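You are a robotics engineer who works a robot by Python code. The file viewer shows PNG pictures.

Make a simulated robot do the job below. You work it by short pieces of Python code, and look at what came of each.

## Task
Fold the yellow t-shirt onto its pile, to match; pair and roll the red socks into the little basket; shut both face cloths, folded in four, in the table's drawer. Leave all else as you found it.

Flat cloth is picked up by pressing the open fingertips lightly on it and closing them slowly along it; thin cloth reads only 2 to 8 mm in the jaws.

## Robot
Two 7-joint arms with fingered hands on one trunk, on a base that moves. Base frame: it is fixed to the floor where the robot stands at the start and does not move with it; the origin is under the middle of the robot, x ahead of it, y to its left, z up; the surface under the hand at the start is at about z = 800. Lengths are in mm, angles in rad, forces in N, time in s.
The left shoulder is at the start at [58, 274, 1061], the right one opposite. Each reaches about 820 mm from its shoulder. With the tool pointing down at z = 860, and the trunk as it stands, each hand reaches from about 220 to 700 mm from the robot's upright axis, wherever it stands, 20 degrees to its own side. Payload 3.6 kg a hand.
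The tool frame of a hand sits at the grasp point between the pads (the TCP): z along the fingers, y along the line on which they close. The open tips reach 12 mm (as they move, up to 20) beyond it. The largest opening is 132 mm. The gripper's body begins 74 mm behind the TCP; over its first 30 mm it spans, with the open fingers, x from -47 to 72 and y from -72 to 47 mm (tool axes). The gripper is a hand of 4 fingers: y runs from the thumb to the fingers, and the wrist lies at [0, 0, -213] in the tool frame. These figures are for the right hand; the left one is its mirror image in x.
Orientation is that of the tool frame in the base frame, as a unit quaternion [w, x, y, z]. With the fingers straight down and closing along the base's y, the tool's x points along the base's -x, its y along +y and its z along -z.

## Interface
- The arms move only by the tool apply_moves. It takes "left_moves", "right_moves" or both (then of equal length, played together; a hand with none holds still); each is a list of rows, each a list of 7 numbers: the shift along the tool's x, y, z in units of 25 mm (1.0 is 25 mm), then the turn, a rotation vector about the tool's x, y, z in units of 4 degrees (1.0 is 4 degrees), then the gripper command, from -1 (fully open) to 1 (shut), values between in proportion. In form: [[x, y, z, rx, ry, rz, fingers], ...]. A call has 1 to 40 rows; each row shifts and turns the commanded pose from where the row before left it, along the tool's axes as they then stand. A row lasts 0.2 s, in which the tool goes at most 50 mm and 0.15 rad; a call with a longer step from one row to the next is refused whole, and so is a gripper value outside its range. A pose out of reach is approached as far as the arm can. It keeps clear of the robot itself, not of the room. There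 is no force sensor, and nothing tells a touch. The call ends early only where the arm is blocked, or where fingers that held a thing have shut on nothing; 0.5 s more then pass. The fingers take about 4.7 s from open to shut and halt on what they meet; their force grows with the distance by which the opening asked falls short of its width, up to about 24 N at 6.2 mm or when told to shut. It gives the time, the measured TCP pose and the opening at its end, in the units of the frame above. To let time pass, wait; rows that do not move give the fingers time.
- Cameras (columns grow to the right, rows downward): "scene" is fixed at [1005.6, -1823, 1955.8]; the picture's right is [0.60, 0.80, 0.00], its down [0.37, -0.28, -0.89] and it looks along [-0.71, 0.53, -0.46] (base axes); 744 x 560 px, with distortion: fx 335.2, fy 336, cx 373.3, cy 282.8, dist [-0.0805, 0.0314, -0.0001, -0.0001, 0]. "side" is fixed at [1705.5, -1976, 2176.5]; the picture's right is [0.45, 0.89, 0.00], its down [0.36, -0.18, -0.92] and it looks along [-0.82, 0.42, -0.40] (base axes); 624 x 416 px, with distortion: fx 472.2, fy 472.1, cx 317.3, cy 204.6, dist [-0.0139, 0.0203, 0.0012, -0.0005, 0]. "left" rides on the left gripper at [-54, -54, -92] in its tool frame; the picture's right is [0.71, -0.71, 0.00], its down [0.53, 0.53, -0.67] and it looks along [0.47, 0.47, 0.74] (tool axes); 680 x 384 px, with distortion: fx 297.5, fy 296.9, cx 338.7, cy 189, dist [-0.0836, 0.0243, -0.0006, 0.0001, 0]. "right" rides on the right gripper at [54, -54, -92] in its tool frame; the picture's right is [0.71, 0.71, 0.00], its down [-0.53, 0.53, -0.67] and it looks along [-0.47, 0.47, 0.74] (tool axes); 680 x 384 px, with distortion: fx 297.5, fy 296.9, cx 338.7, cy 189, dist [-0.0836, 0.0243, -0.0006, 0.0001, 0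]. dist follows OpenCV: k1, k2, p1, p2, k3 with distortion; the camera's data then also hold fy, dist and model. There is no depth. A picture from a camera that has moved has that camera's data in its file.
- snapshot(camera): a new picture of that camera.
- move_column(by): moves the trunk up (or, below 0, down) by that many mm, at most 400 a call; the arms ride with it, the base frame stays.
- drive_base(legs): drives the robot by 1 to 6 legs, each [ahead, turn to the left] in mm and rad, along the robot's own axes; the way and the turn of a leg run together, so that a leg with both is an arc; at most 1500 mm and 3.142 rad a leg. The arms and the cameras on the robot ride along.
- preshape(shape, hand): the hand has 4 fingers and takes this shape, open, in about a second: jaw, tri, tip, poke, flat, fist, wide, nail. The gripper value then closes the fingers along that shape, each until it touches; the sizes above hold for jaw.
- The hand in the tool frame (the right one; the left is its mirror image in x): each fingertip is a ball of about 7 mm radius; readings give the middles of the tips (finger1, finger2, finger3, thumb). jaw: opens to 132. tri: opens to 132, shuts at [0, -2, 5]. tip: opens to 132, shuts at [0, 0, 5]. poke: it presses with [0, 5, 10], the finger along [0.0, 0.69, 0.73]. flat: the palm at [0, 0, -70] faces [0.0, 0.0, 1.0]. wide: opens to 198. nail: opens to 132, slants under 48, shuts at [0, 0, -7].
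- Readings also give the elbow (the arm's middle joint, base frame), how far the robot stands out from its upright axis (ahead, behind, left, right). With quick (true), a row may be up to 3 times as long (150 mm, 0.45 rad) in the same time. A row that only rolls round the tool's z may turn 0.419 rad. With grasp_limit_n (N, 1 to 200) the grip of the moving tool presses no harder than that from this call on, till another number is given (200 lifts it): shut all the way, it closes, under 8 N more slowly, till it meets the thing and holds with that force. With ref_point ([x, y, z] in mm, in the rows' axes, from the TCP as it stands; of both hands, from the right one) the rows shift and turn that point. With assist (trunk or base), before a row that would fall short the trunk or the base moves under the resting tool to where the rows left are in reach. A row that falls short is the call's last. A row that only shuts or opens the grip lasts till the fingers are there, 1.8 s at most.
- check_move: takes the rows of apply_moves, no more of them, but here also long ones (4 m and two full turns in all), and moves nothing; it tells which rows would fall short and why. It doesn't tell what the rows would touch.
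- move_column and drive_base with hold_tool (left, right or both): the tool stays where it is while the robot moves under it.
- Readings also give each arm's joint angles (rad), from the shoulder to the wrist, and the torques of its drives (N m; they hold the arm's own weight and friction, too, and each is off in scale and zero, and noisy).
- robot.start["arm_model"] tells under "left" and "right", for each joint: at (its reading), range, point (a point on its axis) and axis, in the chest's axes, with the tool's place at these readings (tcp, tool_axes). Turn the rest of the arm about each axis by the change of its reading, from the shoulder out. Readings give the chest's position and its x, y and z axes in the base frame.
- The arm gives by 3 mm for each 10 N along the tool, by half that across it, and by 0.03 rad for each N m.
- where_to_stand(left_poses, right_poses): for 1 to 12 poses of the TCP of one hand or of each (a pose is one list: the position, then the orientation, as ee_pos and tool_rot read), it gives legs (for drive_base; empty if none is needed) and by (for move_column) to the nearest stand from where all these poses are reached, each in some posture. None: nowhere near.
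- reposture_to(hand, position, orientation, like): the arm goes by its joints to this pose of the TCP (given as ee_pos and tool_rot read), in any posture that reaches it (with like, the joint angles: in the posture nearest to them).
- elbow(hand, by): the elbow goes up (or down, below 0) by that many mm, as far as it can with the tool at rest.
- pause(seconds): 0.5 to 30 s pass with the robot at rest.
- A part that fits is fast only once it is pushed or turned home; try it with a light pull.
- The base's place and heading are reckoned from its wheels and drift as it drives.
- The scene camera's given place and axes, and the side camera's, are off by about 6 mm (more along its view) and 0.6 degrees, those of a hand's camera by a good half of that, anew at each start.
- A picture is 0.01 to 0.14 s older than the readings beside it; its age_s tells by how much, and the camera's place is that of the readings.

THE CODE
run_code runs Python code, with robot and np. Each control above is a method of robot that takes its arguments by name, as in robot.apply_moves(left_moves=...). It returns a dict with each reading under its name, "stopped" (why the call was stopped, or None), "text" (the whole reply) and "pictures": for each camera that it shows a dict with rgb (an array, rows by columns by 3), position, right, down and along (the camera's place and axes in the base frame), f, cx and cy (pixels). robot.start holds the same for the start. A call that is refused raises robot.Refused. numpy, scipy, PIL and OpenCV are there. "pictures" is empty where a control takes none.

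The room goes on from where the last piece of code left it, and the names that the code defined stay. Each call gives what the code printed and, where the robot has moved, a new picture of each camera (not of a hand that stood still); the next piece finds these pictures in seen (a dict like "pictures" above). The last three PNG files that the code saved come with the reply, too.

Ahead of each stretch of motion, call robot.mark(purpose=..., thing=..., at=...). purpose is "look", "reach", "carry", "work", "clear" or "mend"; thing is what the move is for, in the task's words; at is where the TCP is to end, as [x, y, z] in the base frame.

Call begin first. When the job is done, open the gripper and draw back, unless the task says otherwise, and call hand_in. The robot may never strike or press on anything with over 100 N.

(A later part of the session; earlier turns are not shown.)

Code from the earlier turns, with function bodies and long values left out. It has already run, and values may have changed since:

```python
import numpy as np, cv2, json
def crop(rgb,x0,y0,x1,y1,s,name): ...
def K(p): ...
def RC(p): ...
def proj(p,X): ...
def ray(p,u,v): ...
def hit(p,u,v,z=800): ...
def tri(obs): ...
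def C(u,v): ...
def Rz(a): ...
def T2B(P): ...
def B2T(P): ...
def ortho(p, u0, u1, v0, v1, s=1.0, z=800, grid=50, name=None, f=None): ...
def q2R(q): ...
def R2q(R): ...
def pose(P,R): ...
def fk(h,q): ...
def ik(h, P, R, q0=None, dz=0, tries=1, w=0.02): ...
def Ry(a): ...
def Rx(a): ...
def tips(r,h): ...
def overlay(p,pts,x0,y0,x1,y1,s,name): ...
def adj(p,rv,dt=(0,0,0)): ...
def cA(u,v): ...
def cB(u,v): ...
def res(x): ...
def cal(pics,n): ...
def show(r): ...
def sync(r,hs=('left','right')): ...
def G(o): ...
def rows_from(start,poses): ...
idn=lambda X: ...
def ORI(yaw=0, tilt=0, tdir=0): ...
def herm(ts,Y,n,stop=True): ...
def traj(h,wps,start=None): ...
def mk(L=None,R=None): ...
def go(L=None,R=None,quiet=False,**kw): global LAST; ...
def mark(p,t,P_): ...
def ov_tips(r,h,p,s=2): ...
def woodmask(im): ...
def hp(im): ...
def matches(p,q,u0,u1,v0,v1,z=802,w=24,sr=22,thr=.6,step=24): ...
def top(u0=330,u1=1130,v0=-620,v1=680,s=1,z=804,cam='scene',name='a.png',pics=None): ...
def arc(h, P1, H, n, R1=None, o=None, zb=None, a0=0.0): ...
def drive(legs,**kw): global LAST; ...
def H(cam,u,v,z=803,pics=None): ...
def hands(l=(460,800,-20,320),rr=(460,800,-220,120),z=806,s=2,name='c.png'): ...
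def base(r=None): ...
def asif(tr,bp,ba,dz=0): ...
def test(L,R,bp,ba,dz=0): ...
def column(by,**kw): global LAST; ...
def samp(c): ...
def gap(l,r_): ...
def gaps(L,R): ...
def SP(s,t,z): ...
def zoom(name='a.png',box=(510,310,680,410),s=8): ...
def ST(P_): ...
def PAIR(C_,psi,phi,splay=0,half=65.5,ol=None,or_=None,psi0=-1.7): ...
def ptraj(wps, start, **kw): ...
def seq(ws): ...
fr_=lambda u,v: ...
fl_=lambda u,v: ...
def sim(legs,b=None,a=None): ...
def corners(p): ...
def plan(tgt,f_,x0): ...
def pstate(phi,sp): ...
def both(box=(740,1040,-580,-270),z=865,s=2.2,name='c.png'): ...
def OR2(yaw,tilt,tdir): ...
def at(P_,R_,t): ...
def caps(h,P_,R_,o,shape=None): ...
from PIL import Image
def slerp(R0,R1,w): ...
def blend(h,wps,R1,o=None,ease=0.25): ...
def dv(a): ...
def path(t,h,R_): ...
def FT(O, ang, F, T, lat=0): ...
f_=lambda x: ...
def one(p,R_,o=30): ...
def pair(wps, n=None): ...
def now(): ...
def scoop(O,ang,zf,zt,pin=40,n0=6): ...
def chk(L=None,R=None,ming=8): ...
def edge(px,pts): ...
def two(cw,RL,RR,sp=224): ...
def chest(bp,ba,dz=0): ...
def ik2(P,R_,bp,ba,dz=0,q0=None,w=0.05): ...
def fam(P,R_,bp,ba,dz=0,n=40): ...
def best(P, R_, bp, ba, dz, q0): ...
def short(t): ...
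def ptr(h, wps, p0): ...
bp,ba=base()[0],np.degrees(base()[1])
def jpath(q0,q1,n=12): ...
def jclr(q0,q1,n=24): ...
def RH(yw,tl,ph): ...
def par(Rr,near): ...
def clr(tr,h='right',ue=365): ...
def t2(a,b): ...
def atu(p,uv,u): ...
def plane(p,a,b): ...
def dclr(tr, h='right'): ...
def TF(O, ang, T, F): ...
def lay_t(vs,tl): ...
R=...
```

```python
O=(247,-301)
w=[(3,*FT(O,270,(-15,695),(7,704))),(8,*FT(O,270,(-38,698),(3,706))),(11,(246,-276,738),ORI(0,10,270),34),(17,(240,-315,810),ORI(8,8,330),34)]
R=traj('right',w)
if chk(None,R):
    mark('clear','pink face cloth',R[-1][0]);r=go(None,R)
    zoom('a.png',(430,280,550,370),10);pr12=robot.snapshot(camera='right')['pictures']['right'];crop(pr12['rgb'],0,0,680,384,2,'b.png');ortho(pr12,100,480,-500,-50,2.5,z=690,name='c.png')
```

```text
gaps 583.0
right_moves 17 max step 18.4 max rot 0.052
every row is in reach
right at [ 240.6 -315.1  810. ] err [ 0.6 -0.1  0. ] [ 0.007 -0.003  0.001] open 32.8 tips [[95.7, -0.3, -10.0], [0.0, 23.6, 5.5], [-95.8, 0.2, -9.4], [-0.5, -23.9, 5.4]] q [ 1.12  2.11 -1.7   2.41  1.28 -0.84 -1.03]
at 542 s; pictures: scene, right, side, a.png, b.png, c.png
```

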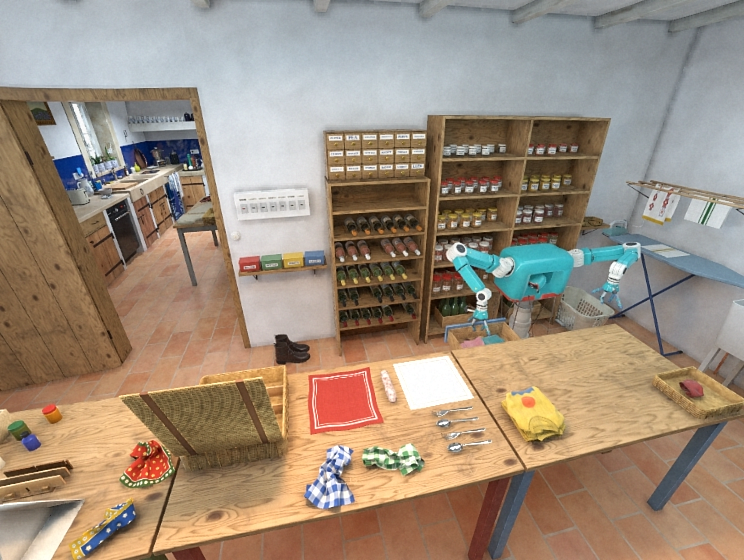

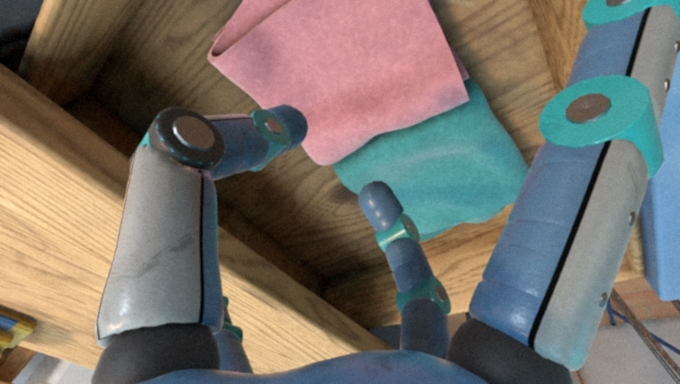

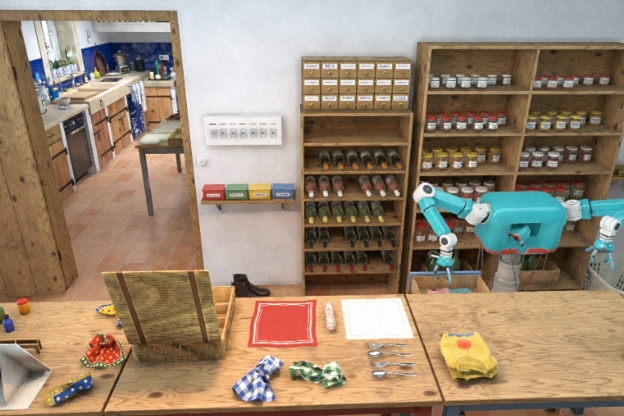

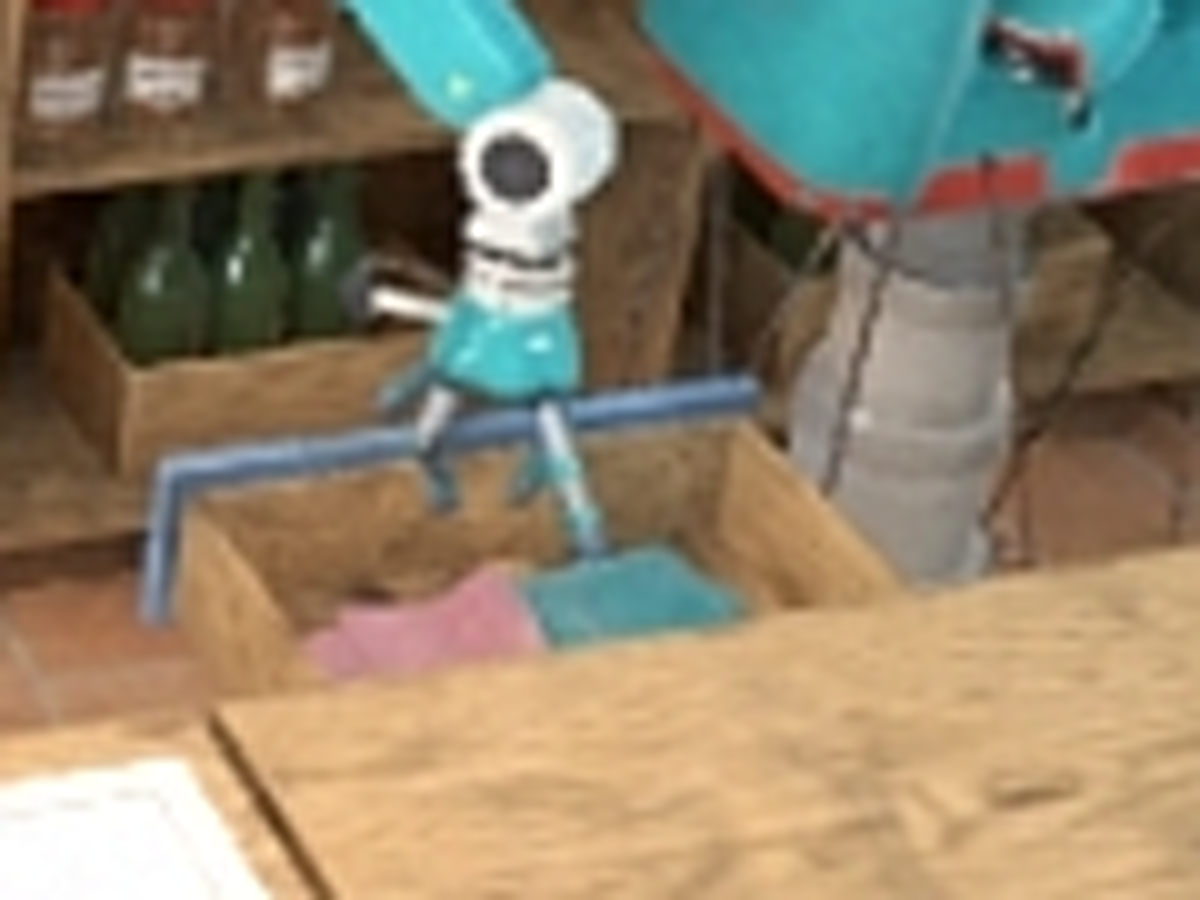

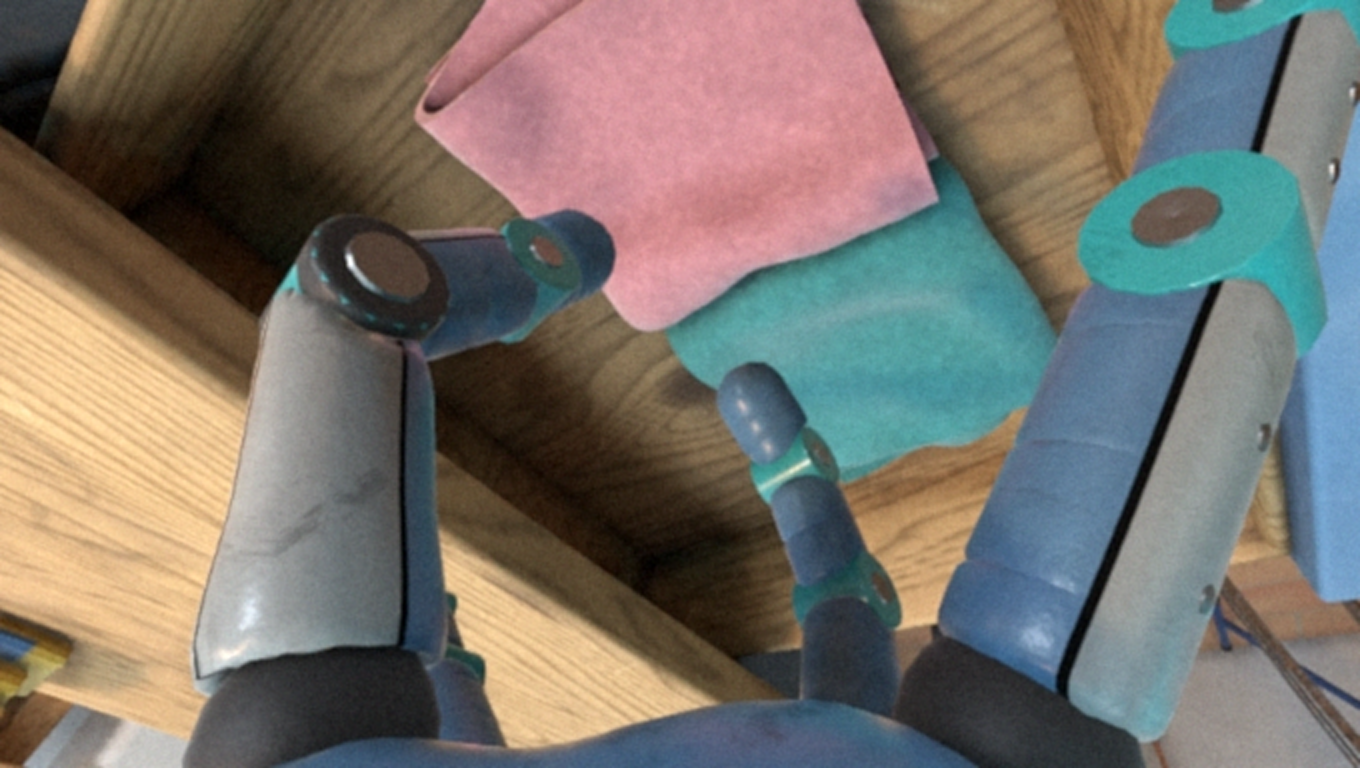

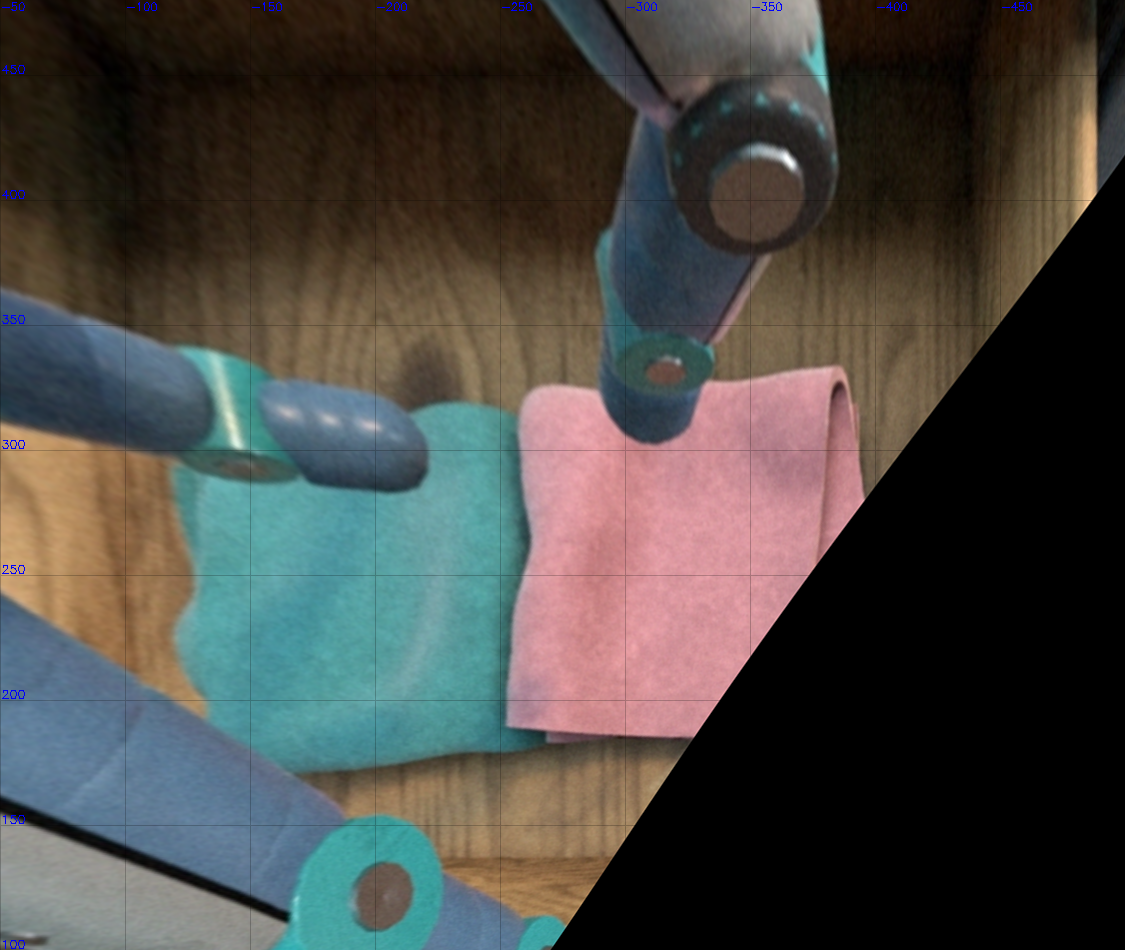

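```python
p0=(8,8,330);C_=[]
BAR=np.array([77,-260,708.5])
for tl0,ph in ((56,35),(56,20),(58,0)):
  Rg=RH(90,tl0,ph);pg=par(Rg,90)
  for (u1,v1,z1,t1,d1),(u2,v2,z2,t2_,d2) in [((185,-350,825,28,-15),(85,-335,825,50,0)),((190,-370,820,25,-25),(85,-350,822,48,-5)),((190,-340,820,32,0),(90,-320,825,54,10))]:
    pre=BAR-30*Rg[:,2]
    w=[(7,(u1,v1,z1),(45,t1,d1),32),(14,(u2,v2,z2),(78,t2_,d2),30),(19,(32,-295,772),(pg[0]*.5+40,pg[1]-3,pg[2]*.7),30),(24,pre,pg,30),(27,BAR,pg,30)]
    R=ptr('right',w,p0);R2=[(np.array([u,-260,708.5]),Rg,0) for u in (105,135,165,195,225,255,285,315,340,358)]
    t=short(test(None,R+R2,bp,ba));C_.append((R,Rg,w));print(len(C_)-1,ph,t[:100],dclr(R[:24]).min(),clr(R2[-1:],ue=368))
```

```text
0 35 row 7, 9, 10, 12, 13, 14 (row 7: joint 2, 4 at its end; short by 6.0 mm and 0.052 rad; another postu 9 [8]
1 35 OK 9 [8]
2 35 OK 9 [8]
3 20 row 7, 9, 11 (row 7: joint 2, 4 at its end; short by 6.0 mm and 0.052 rad; another posture of the ar 13 [8]
4 20 OK 13 [8]
5 20 OK 13 [8]
6 0 row 7 (row 7: joint 2, 4 at its end; short by 6.0 mm and 0.052 rad; another posture of the arm reach 15 [9]
7 0 OK 15 [9]
8 0 OK 14 [9]
at 542 s; pictures: scene, side
```

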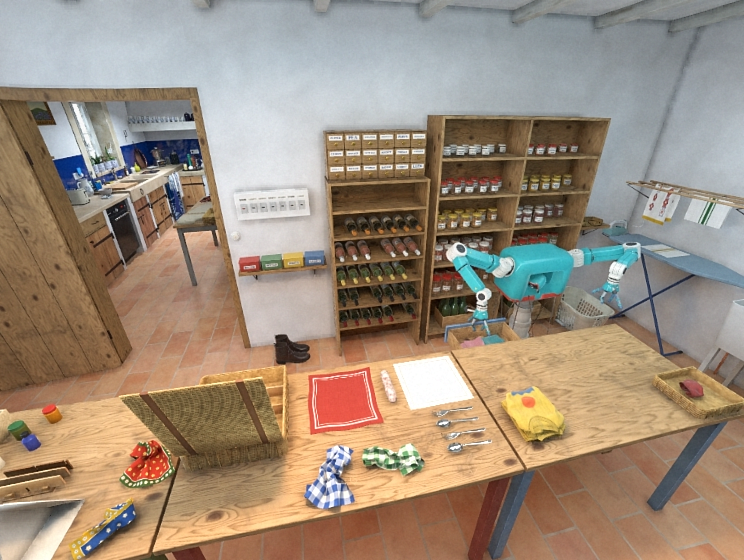

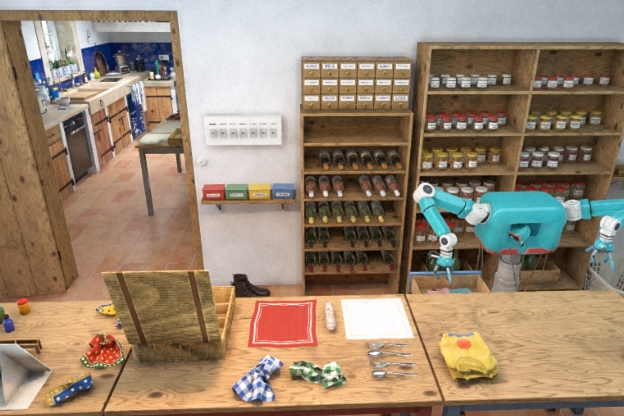

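```python
R,Rg,w=C_[7];print(dclr(R))
R=ptr('right',w[:4],p0)
if chk(None,R):
    mark('reach',"table's drawer",BAR);r=go(None,R)
    pr13=robot.snapshot(camera='right')['pictures']['right'];im=ov_tips(r,'right',pr13)
    for q in ((77,-310,709),(77,-260,709),(77,-210,709),(110,-310,709)):
        uv=proj(pr13,T2B(np.array(q,float)));cv2.circle(im,(int(uv[0]*2),int(uv[1]*2)),4,(0,255,0),-1)
    Image.fromarray((255*(im/255.)**.7).astype(np.uint8)).save('a.png')
```

```text
[27 27 28 29 30 30 30 30 29 29 28 28 31 38 45 52 52 52 49 42 35 28 23 15
  7  1 -1]
gaps 667.0
right_moves 24 max step 22.1 max rot 0.113
every row is in reach
right at [  52.1 -260.5  725.1] err [ 0.5 -0.5  0.7] [ 0.003 -0.001 -0.   ] open 29.4 tips [[95.7, -0.3, -10.0], [0.3, 22.6, 6.2], [-95.8, 0.2, -9.4], [0.6, -22.0, 5.0]] q [-0.    1.49 -2.1   2.19 -1.55 -1.62 -0.68]
at 548 s; pictures: scene, right, side, a.png
```

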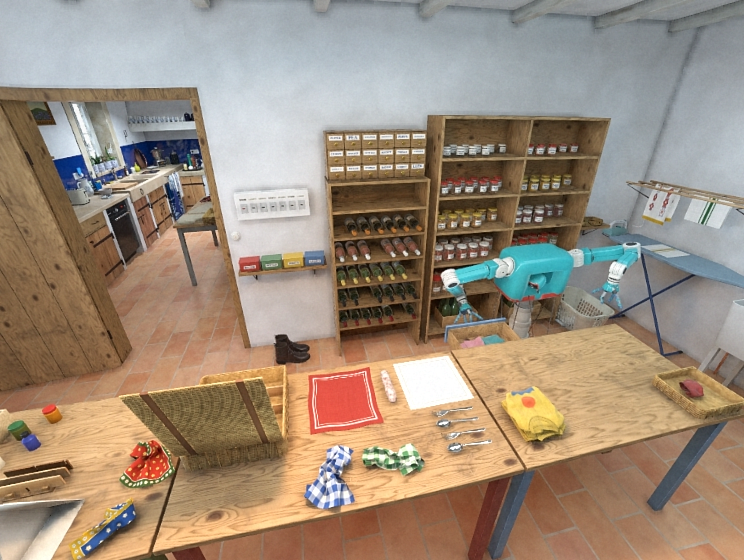

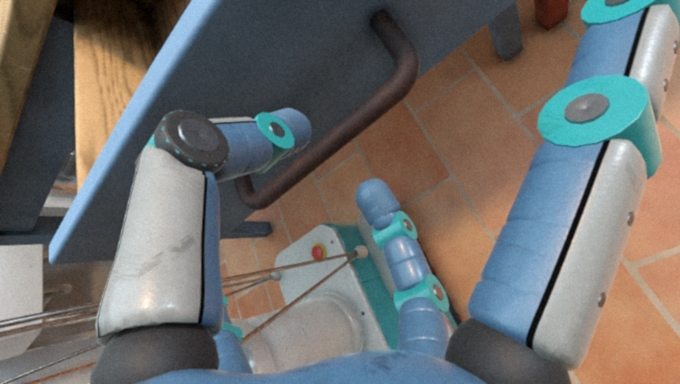

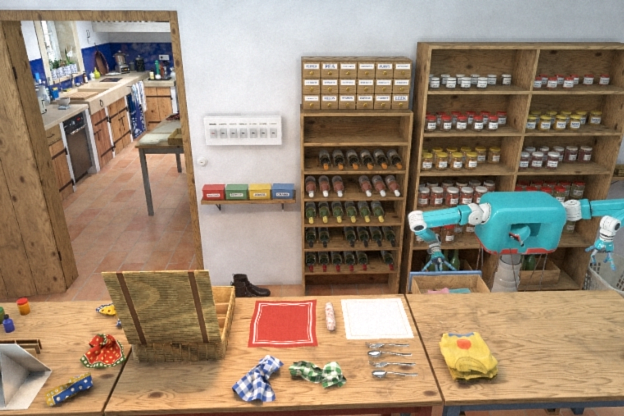

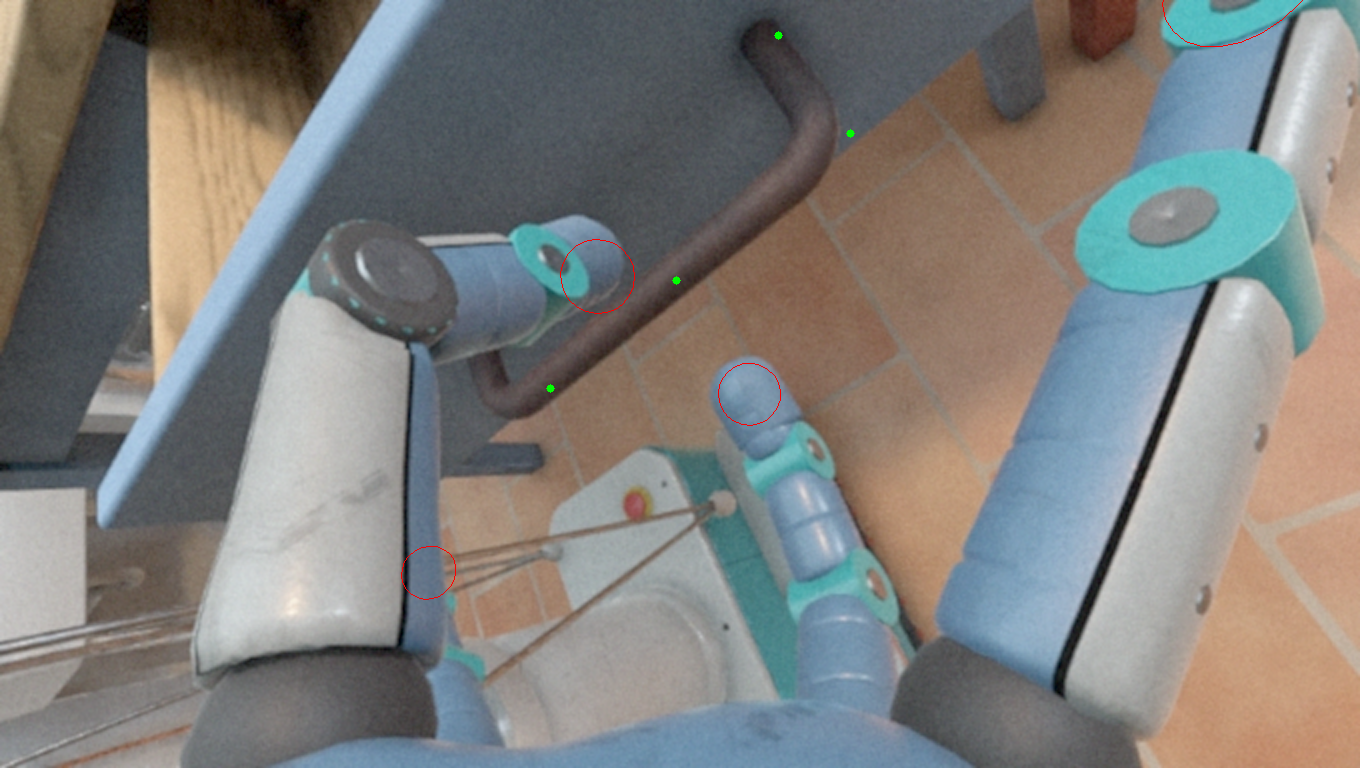

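```python
G0=np.array([78,-260,709.5])-4*Rg[:,2]
R=traj('right',[(4,G0,Rg,28),(9,G0,Rg,0),(10,G0,Rg,0)])
if chk(None,R):
    r=go(None,R,grasp_limit_n=200)
    if r['right_opening']>5 and not r['stopped']:
        R=traj('right',[(19,(342,G0[1],G0[2]),Rg,0)])
        if chk(None,R):
            mark('work',"table's drawer",(356,G0[1],G0[2]));r=go(None,R);print(r['right_joint torques'])
    zoom('a.png',(430,280,550,370),10);pr14=robot.snapshot(camera='right')['pictures']['right'];im=ov_tips(r,'right',pr14);Image.fromarray((255*(im/255.)**.7).astype(np.uint8)).save('b.png')
```

```text
gaps 665.0
right_moves 10 max step 9.1 max rot 0.0
every row is in reach
right at [  74.  -261.2  711.7] err [-0.6 -1.2  0.1] [0.003 0.001 0.002] open 18.5 tips [[78.9, 0.0, 3.9], [-0.5, 9.8, 1.9], [-81.4, -0.8, 2.1], [-0.2, -7.4, 0.9]] q [ 0.04  1.48 -2.06  2.19 -1.49 -1.57 -0.68]
gaps 620.0
right_moves 19 max step 21.1 max rot 0.0
every row is in reach
right at [ 339.2 -261.9  710.8] err [-2.8 -1.9 -0.8] [ 0.002  0.008 -0.003] open 17.4 tips [[75.2, 0.1, 2.6], [-0.5, 9.8, 1.9], [-83.0, 0.1, 1.3], [-0.1, -7.2, 1.4]] q [ 0.59  1.55 -1.74  2.2  -0.8  -0.99 -0.81]
[7.4, 9.02, 4.94, 1.98, -1.48, -1.0, -0.09]
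at 555 s; pictures: scene, right, side, a.png, b.png
```

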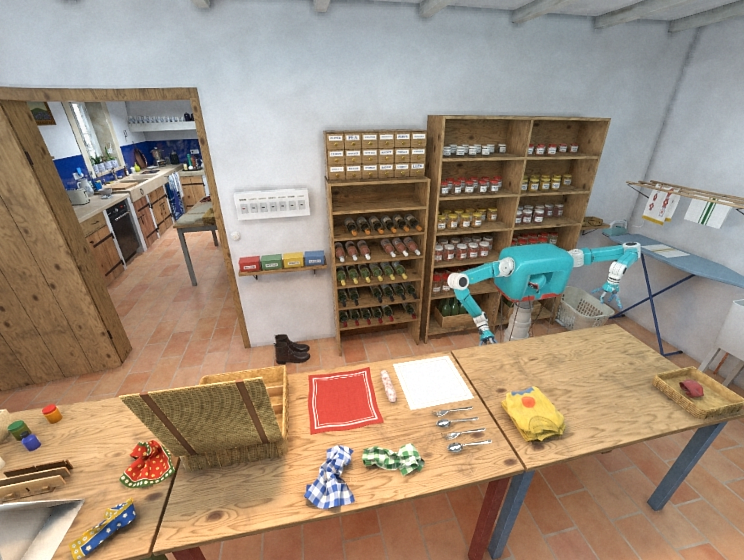

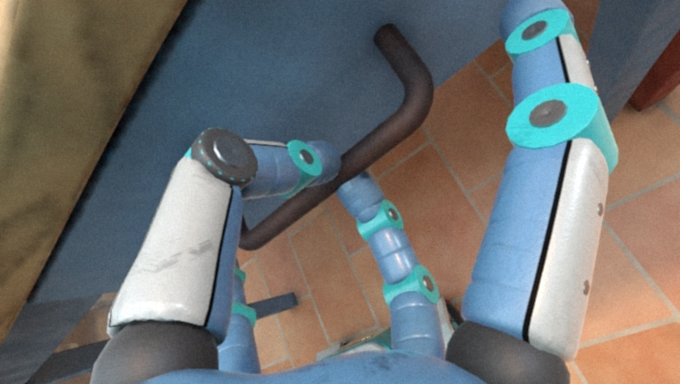

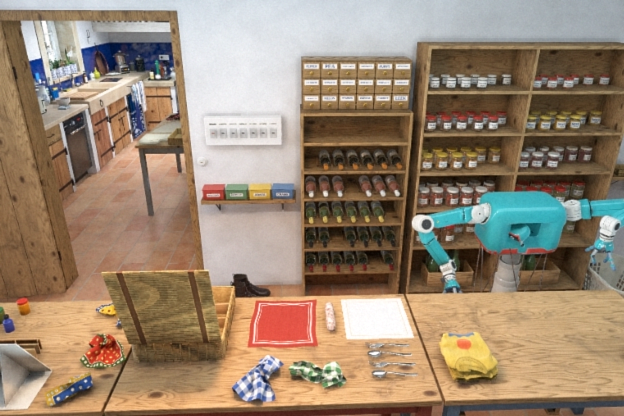

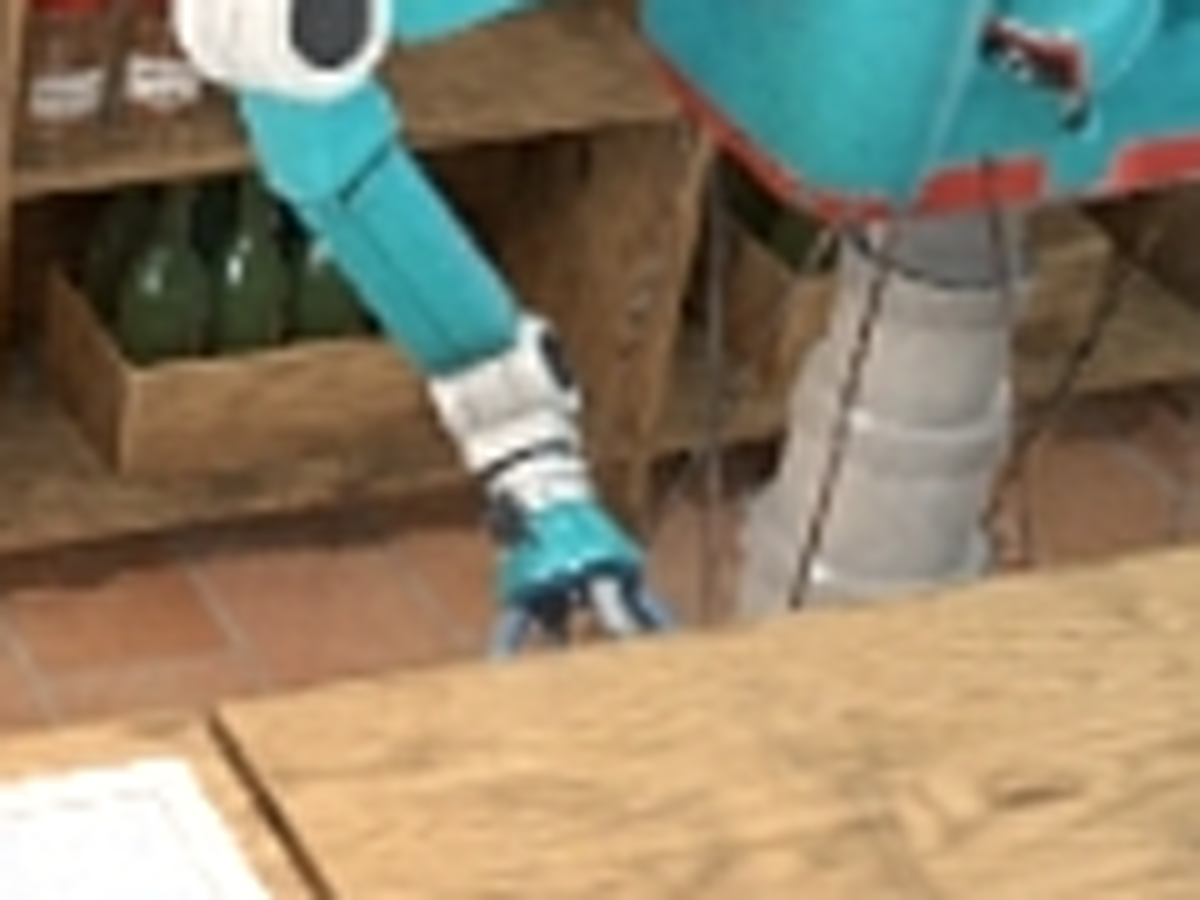

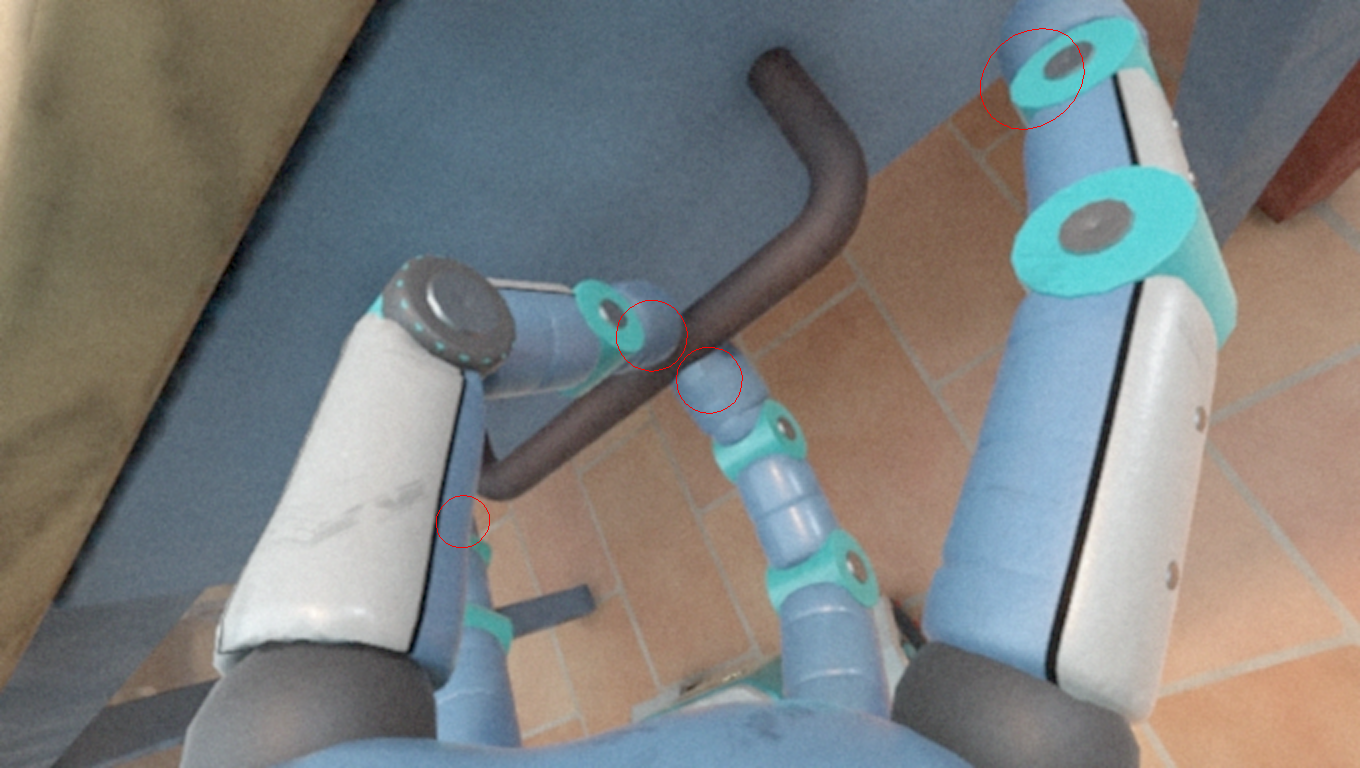

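```python
for u,n in ((357,4),(362,2),(367,2)):
    R=traj('right',[(n,(u,G0[1],G0[2]),Rg,0)]);r=go(None,R);e=B2T(r['right_ee_pos'])[0]-u;print(u,round(e,1),r['right_joint torques'])
    if e<-6.5 or r['stopped']:break
pr15=robot.snapshot(camera='right')['pictures']['right'];im=cv2.resize(pr15['rgb'],None,fx=2,fy=2,interpolation=cv2.INTER_CUBIC);Image.fromarray((255*(im/255.)**.7).astype(np.uint8)).save('b.png')
```

```text
right at [ 353.7 -261.9  710.9] err [-3.3 -1.9 -0.7] [ 0.001  0.009 -0.004] open 17.4 tips [[75.2, 0.1, 2.6], [-0.5, 9.8, 1.9], [-83.0, 0.1, 1.3], [-0.1, -7.2, 1.4]] q [ 0.64  1.53 -1.76  2.17 -0.77 -0.97 -0.82]
357 -3.3 [7.99, 8.83, 5.14, 1.16, -1.37, -0.91, -0.07]
right at [ 355.4 -261.7  710.3] err [-6.6 -1.7 -1.3] [-0.     0.013 -0.003] open 17.4 tips [[75.2, 0.1, 2.6], [-0.5, 9.8, 1.9], [-83.0, 0.1, 1.3], [-0.1, -7.2, 1.4]] q [ 0.65  1.53 -1.75  2.17 -0.76 -0.96 -0.82]
362 -6.6 [9.8, 8.59, 6.95, 1.34, -1.76, -1.06, -0.07]
at 557 s; pictures: scene, right, side, b.png
```

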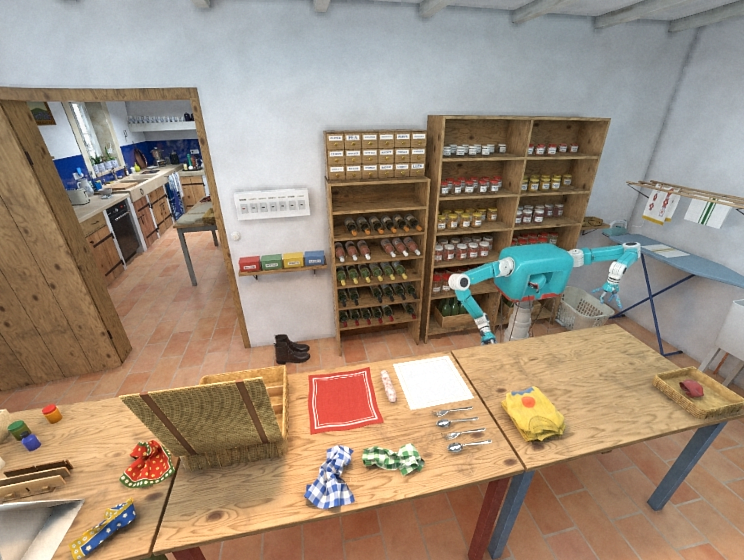

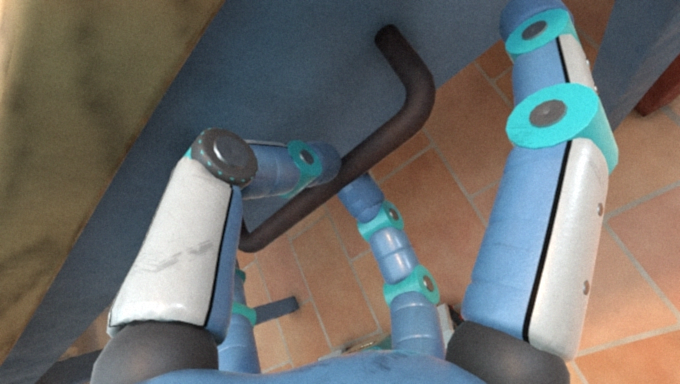

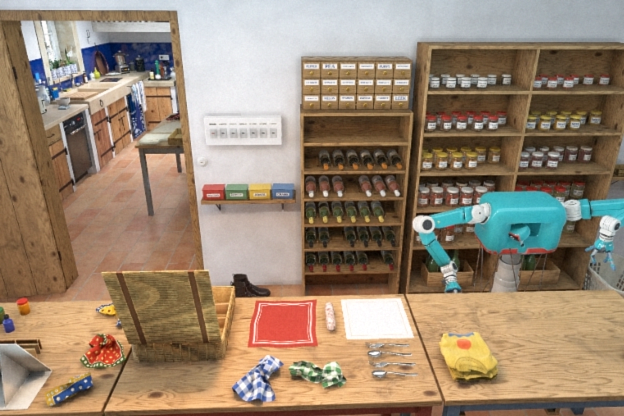

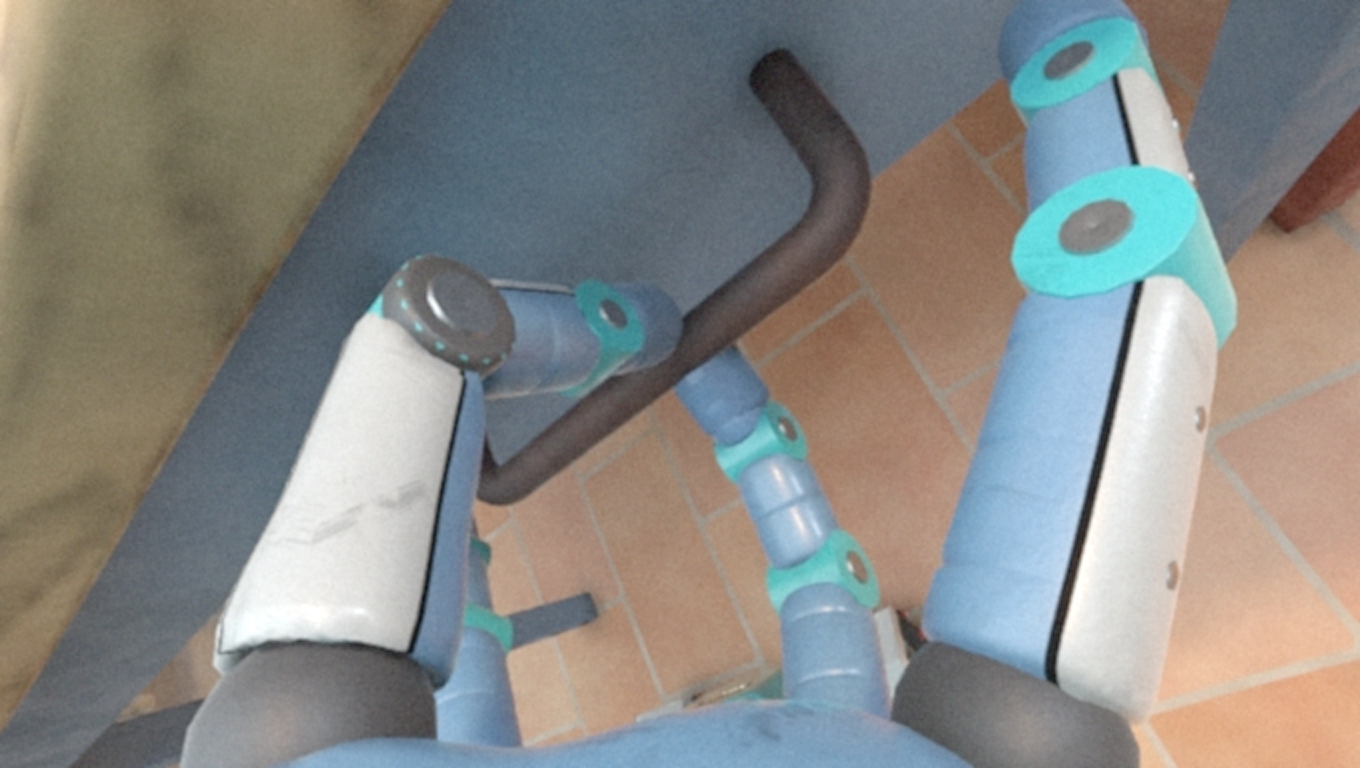

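```python
G1=np.array([356,-261,711.])
R=traj('right',[(2,(358,-261,711),Rg,12),(6,G1,Rg,28),(10,G1-45*Rg[:,2],Rg,34),(20,(215,-300,775),RH(90,54,5),85)])
print(clr(R,ue=368))
if chk(None,R):
    mark('clear',"table's drawer",R[-1][0]);r=go(None,R)
    pr16=robot.snapshot(camera='right')['pictures']['right'];im=cv2.resize(pr16['rgb'],None,fx=2,fy=2,interpolation=cv2.INTER_CUBIC)
    for q in ((356,-311,711),(356,-260,710),(356,-210,711)):
        uv=proj(pr16,T2B(np.array(q,float)));cv2.circle(im,(int(uv[0]*2),int(uv[1]*2)),3,(0,255,0),-1)
    Image.fromarray((255*(im/255.)**.7).astype(np.uint8)).save('b.png');zoom('a.png',(380,280,744,480),4)
```

```text
[  6   8   8   8   8   8   9  15  21  28  34  45  56  69  80  91 100 107
 111 111]
gaps 611.0
right_moves 20 max step 15.6 max rot 0.017
every row is in reach
right at [ 214.6 -301.2  775.1] err [-0.4 -1.2  0.1] [-0.002 -0.001 -0.004] open 84.0 tips [[96.0, 0.6, -9.6], [0.0, 49.1, 5.6], [-96.5, 0.1, -9.2], [0.1, -49.3, 5.0]] q [ 0.38  1.95 -1.86  2.4  -1.28 -0.97 -0.45]
at 562 s; pictures: scene, right, side, b.png, a.png
```

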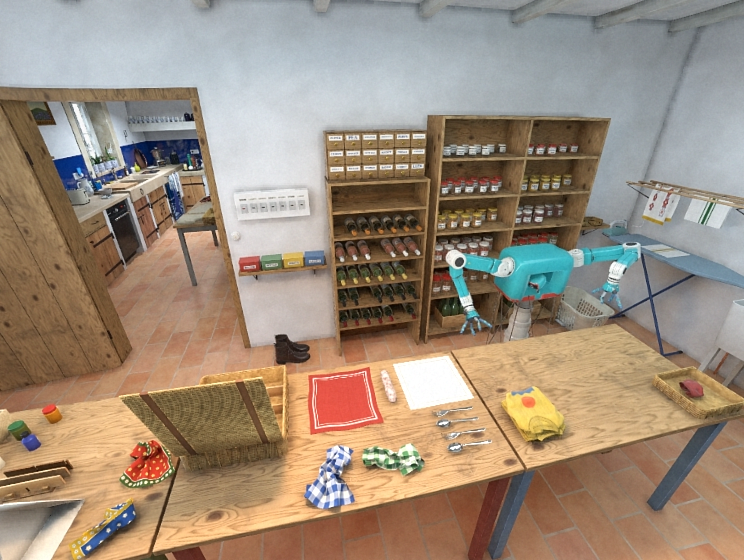

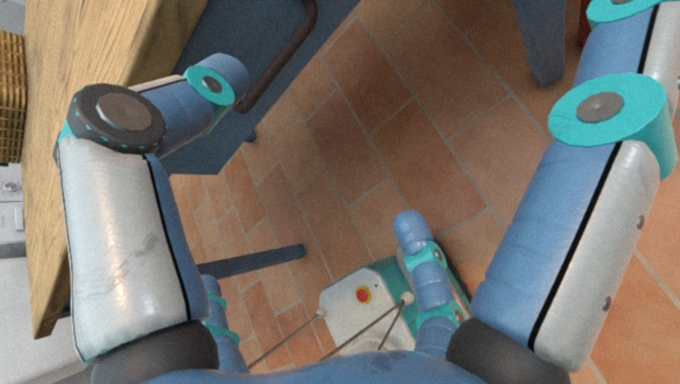

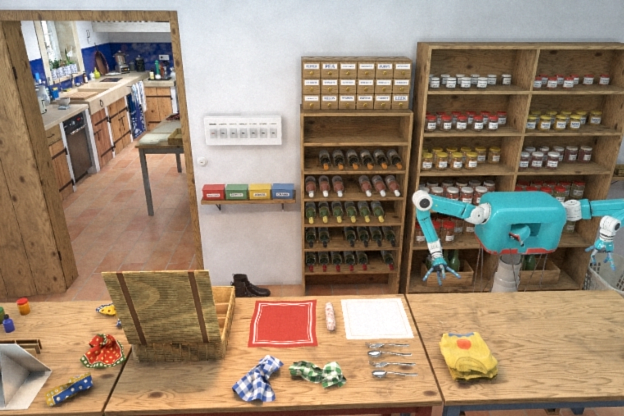

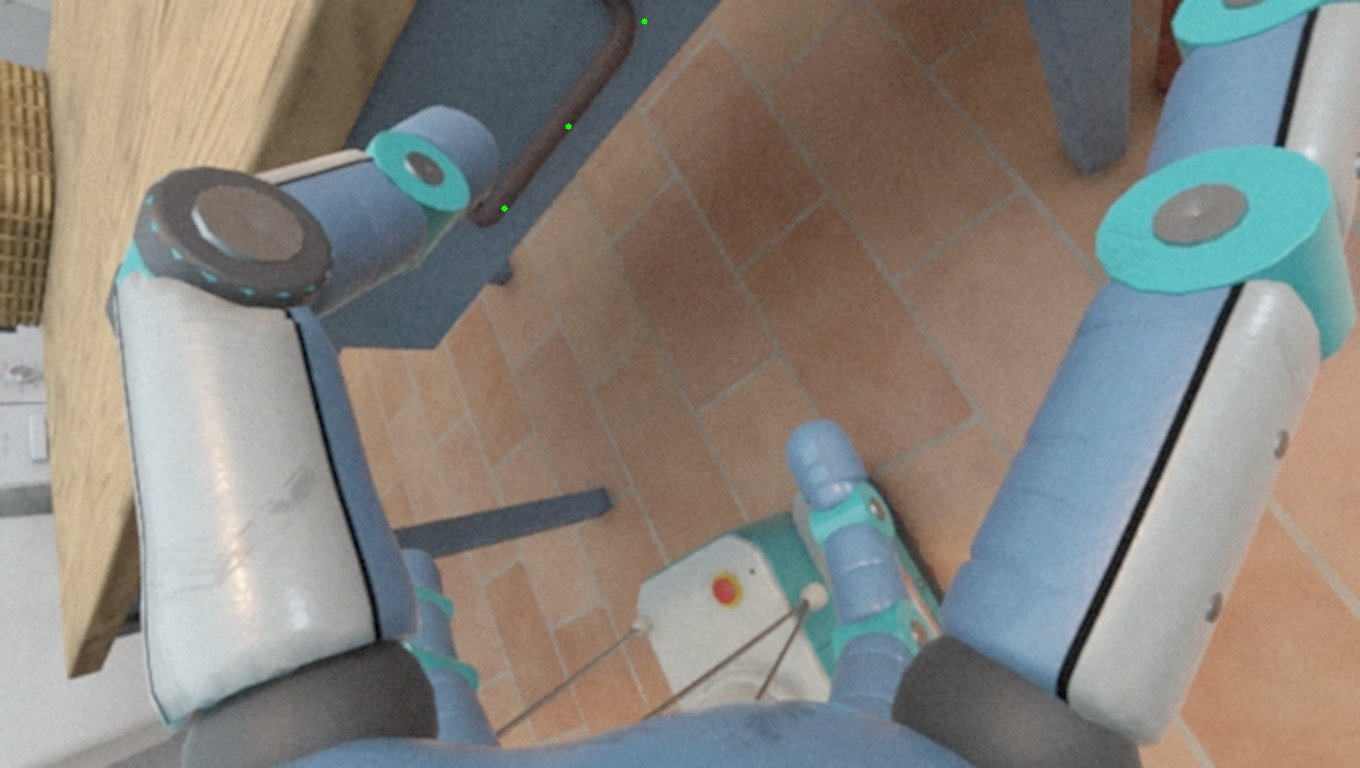

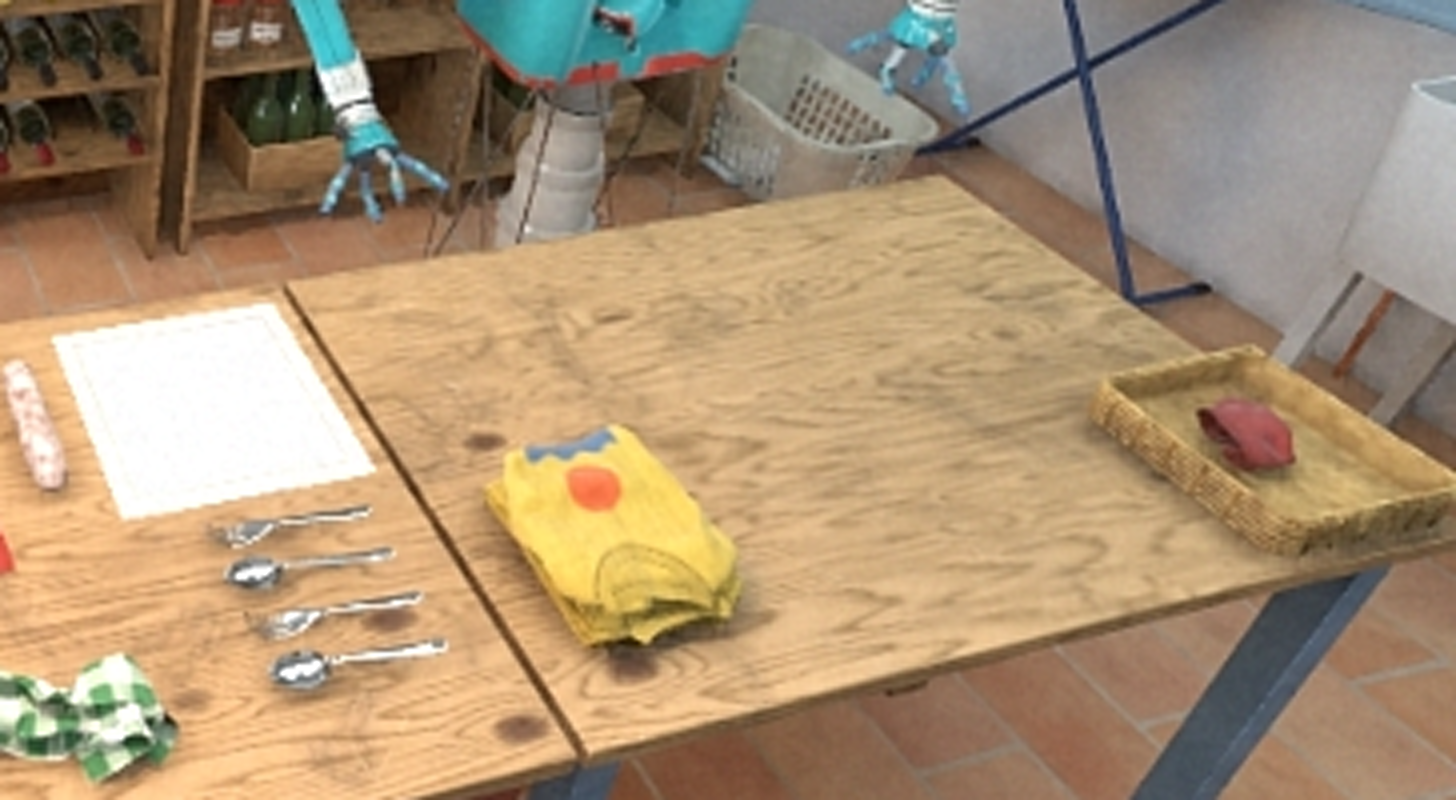

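```python
a=np.array(robot.start['pictures']['scene']['rgb']);b=np.array(robot.snapshot(camera='scene')['pictures']['scene']['rgb'])
Image.fromarray(cv2.resize(np.vstack([a[230:],b[230:]]),None,fx=2,fy=2,interpolation=cv2.INTER_CUBIC)).save('a.png')
fa=cv2.GaussianBlur(a.astype(np.float32),(0,0),1.2);fb=cv2.GaussianBlur(b.astype(np.float32),(0,0),1.2);fb*=fa.mean((0,1))/fb.mean((0,1))
d=np.abs(fa-fb).max(2);Image.fromarray(cv2.resize(np.clip(d*4,0,255).astype(np.uint8),None,fx=1.6,fy=1.6)).save('b.png')
```

```text
at 562 s; pictures: a.png, b.png
```

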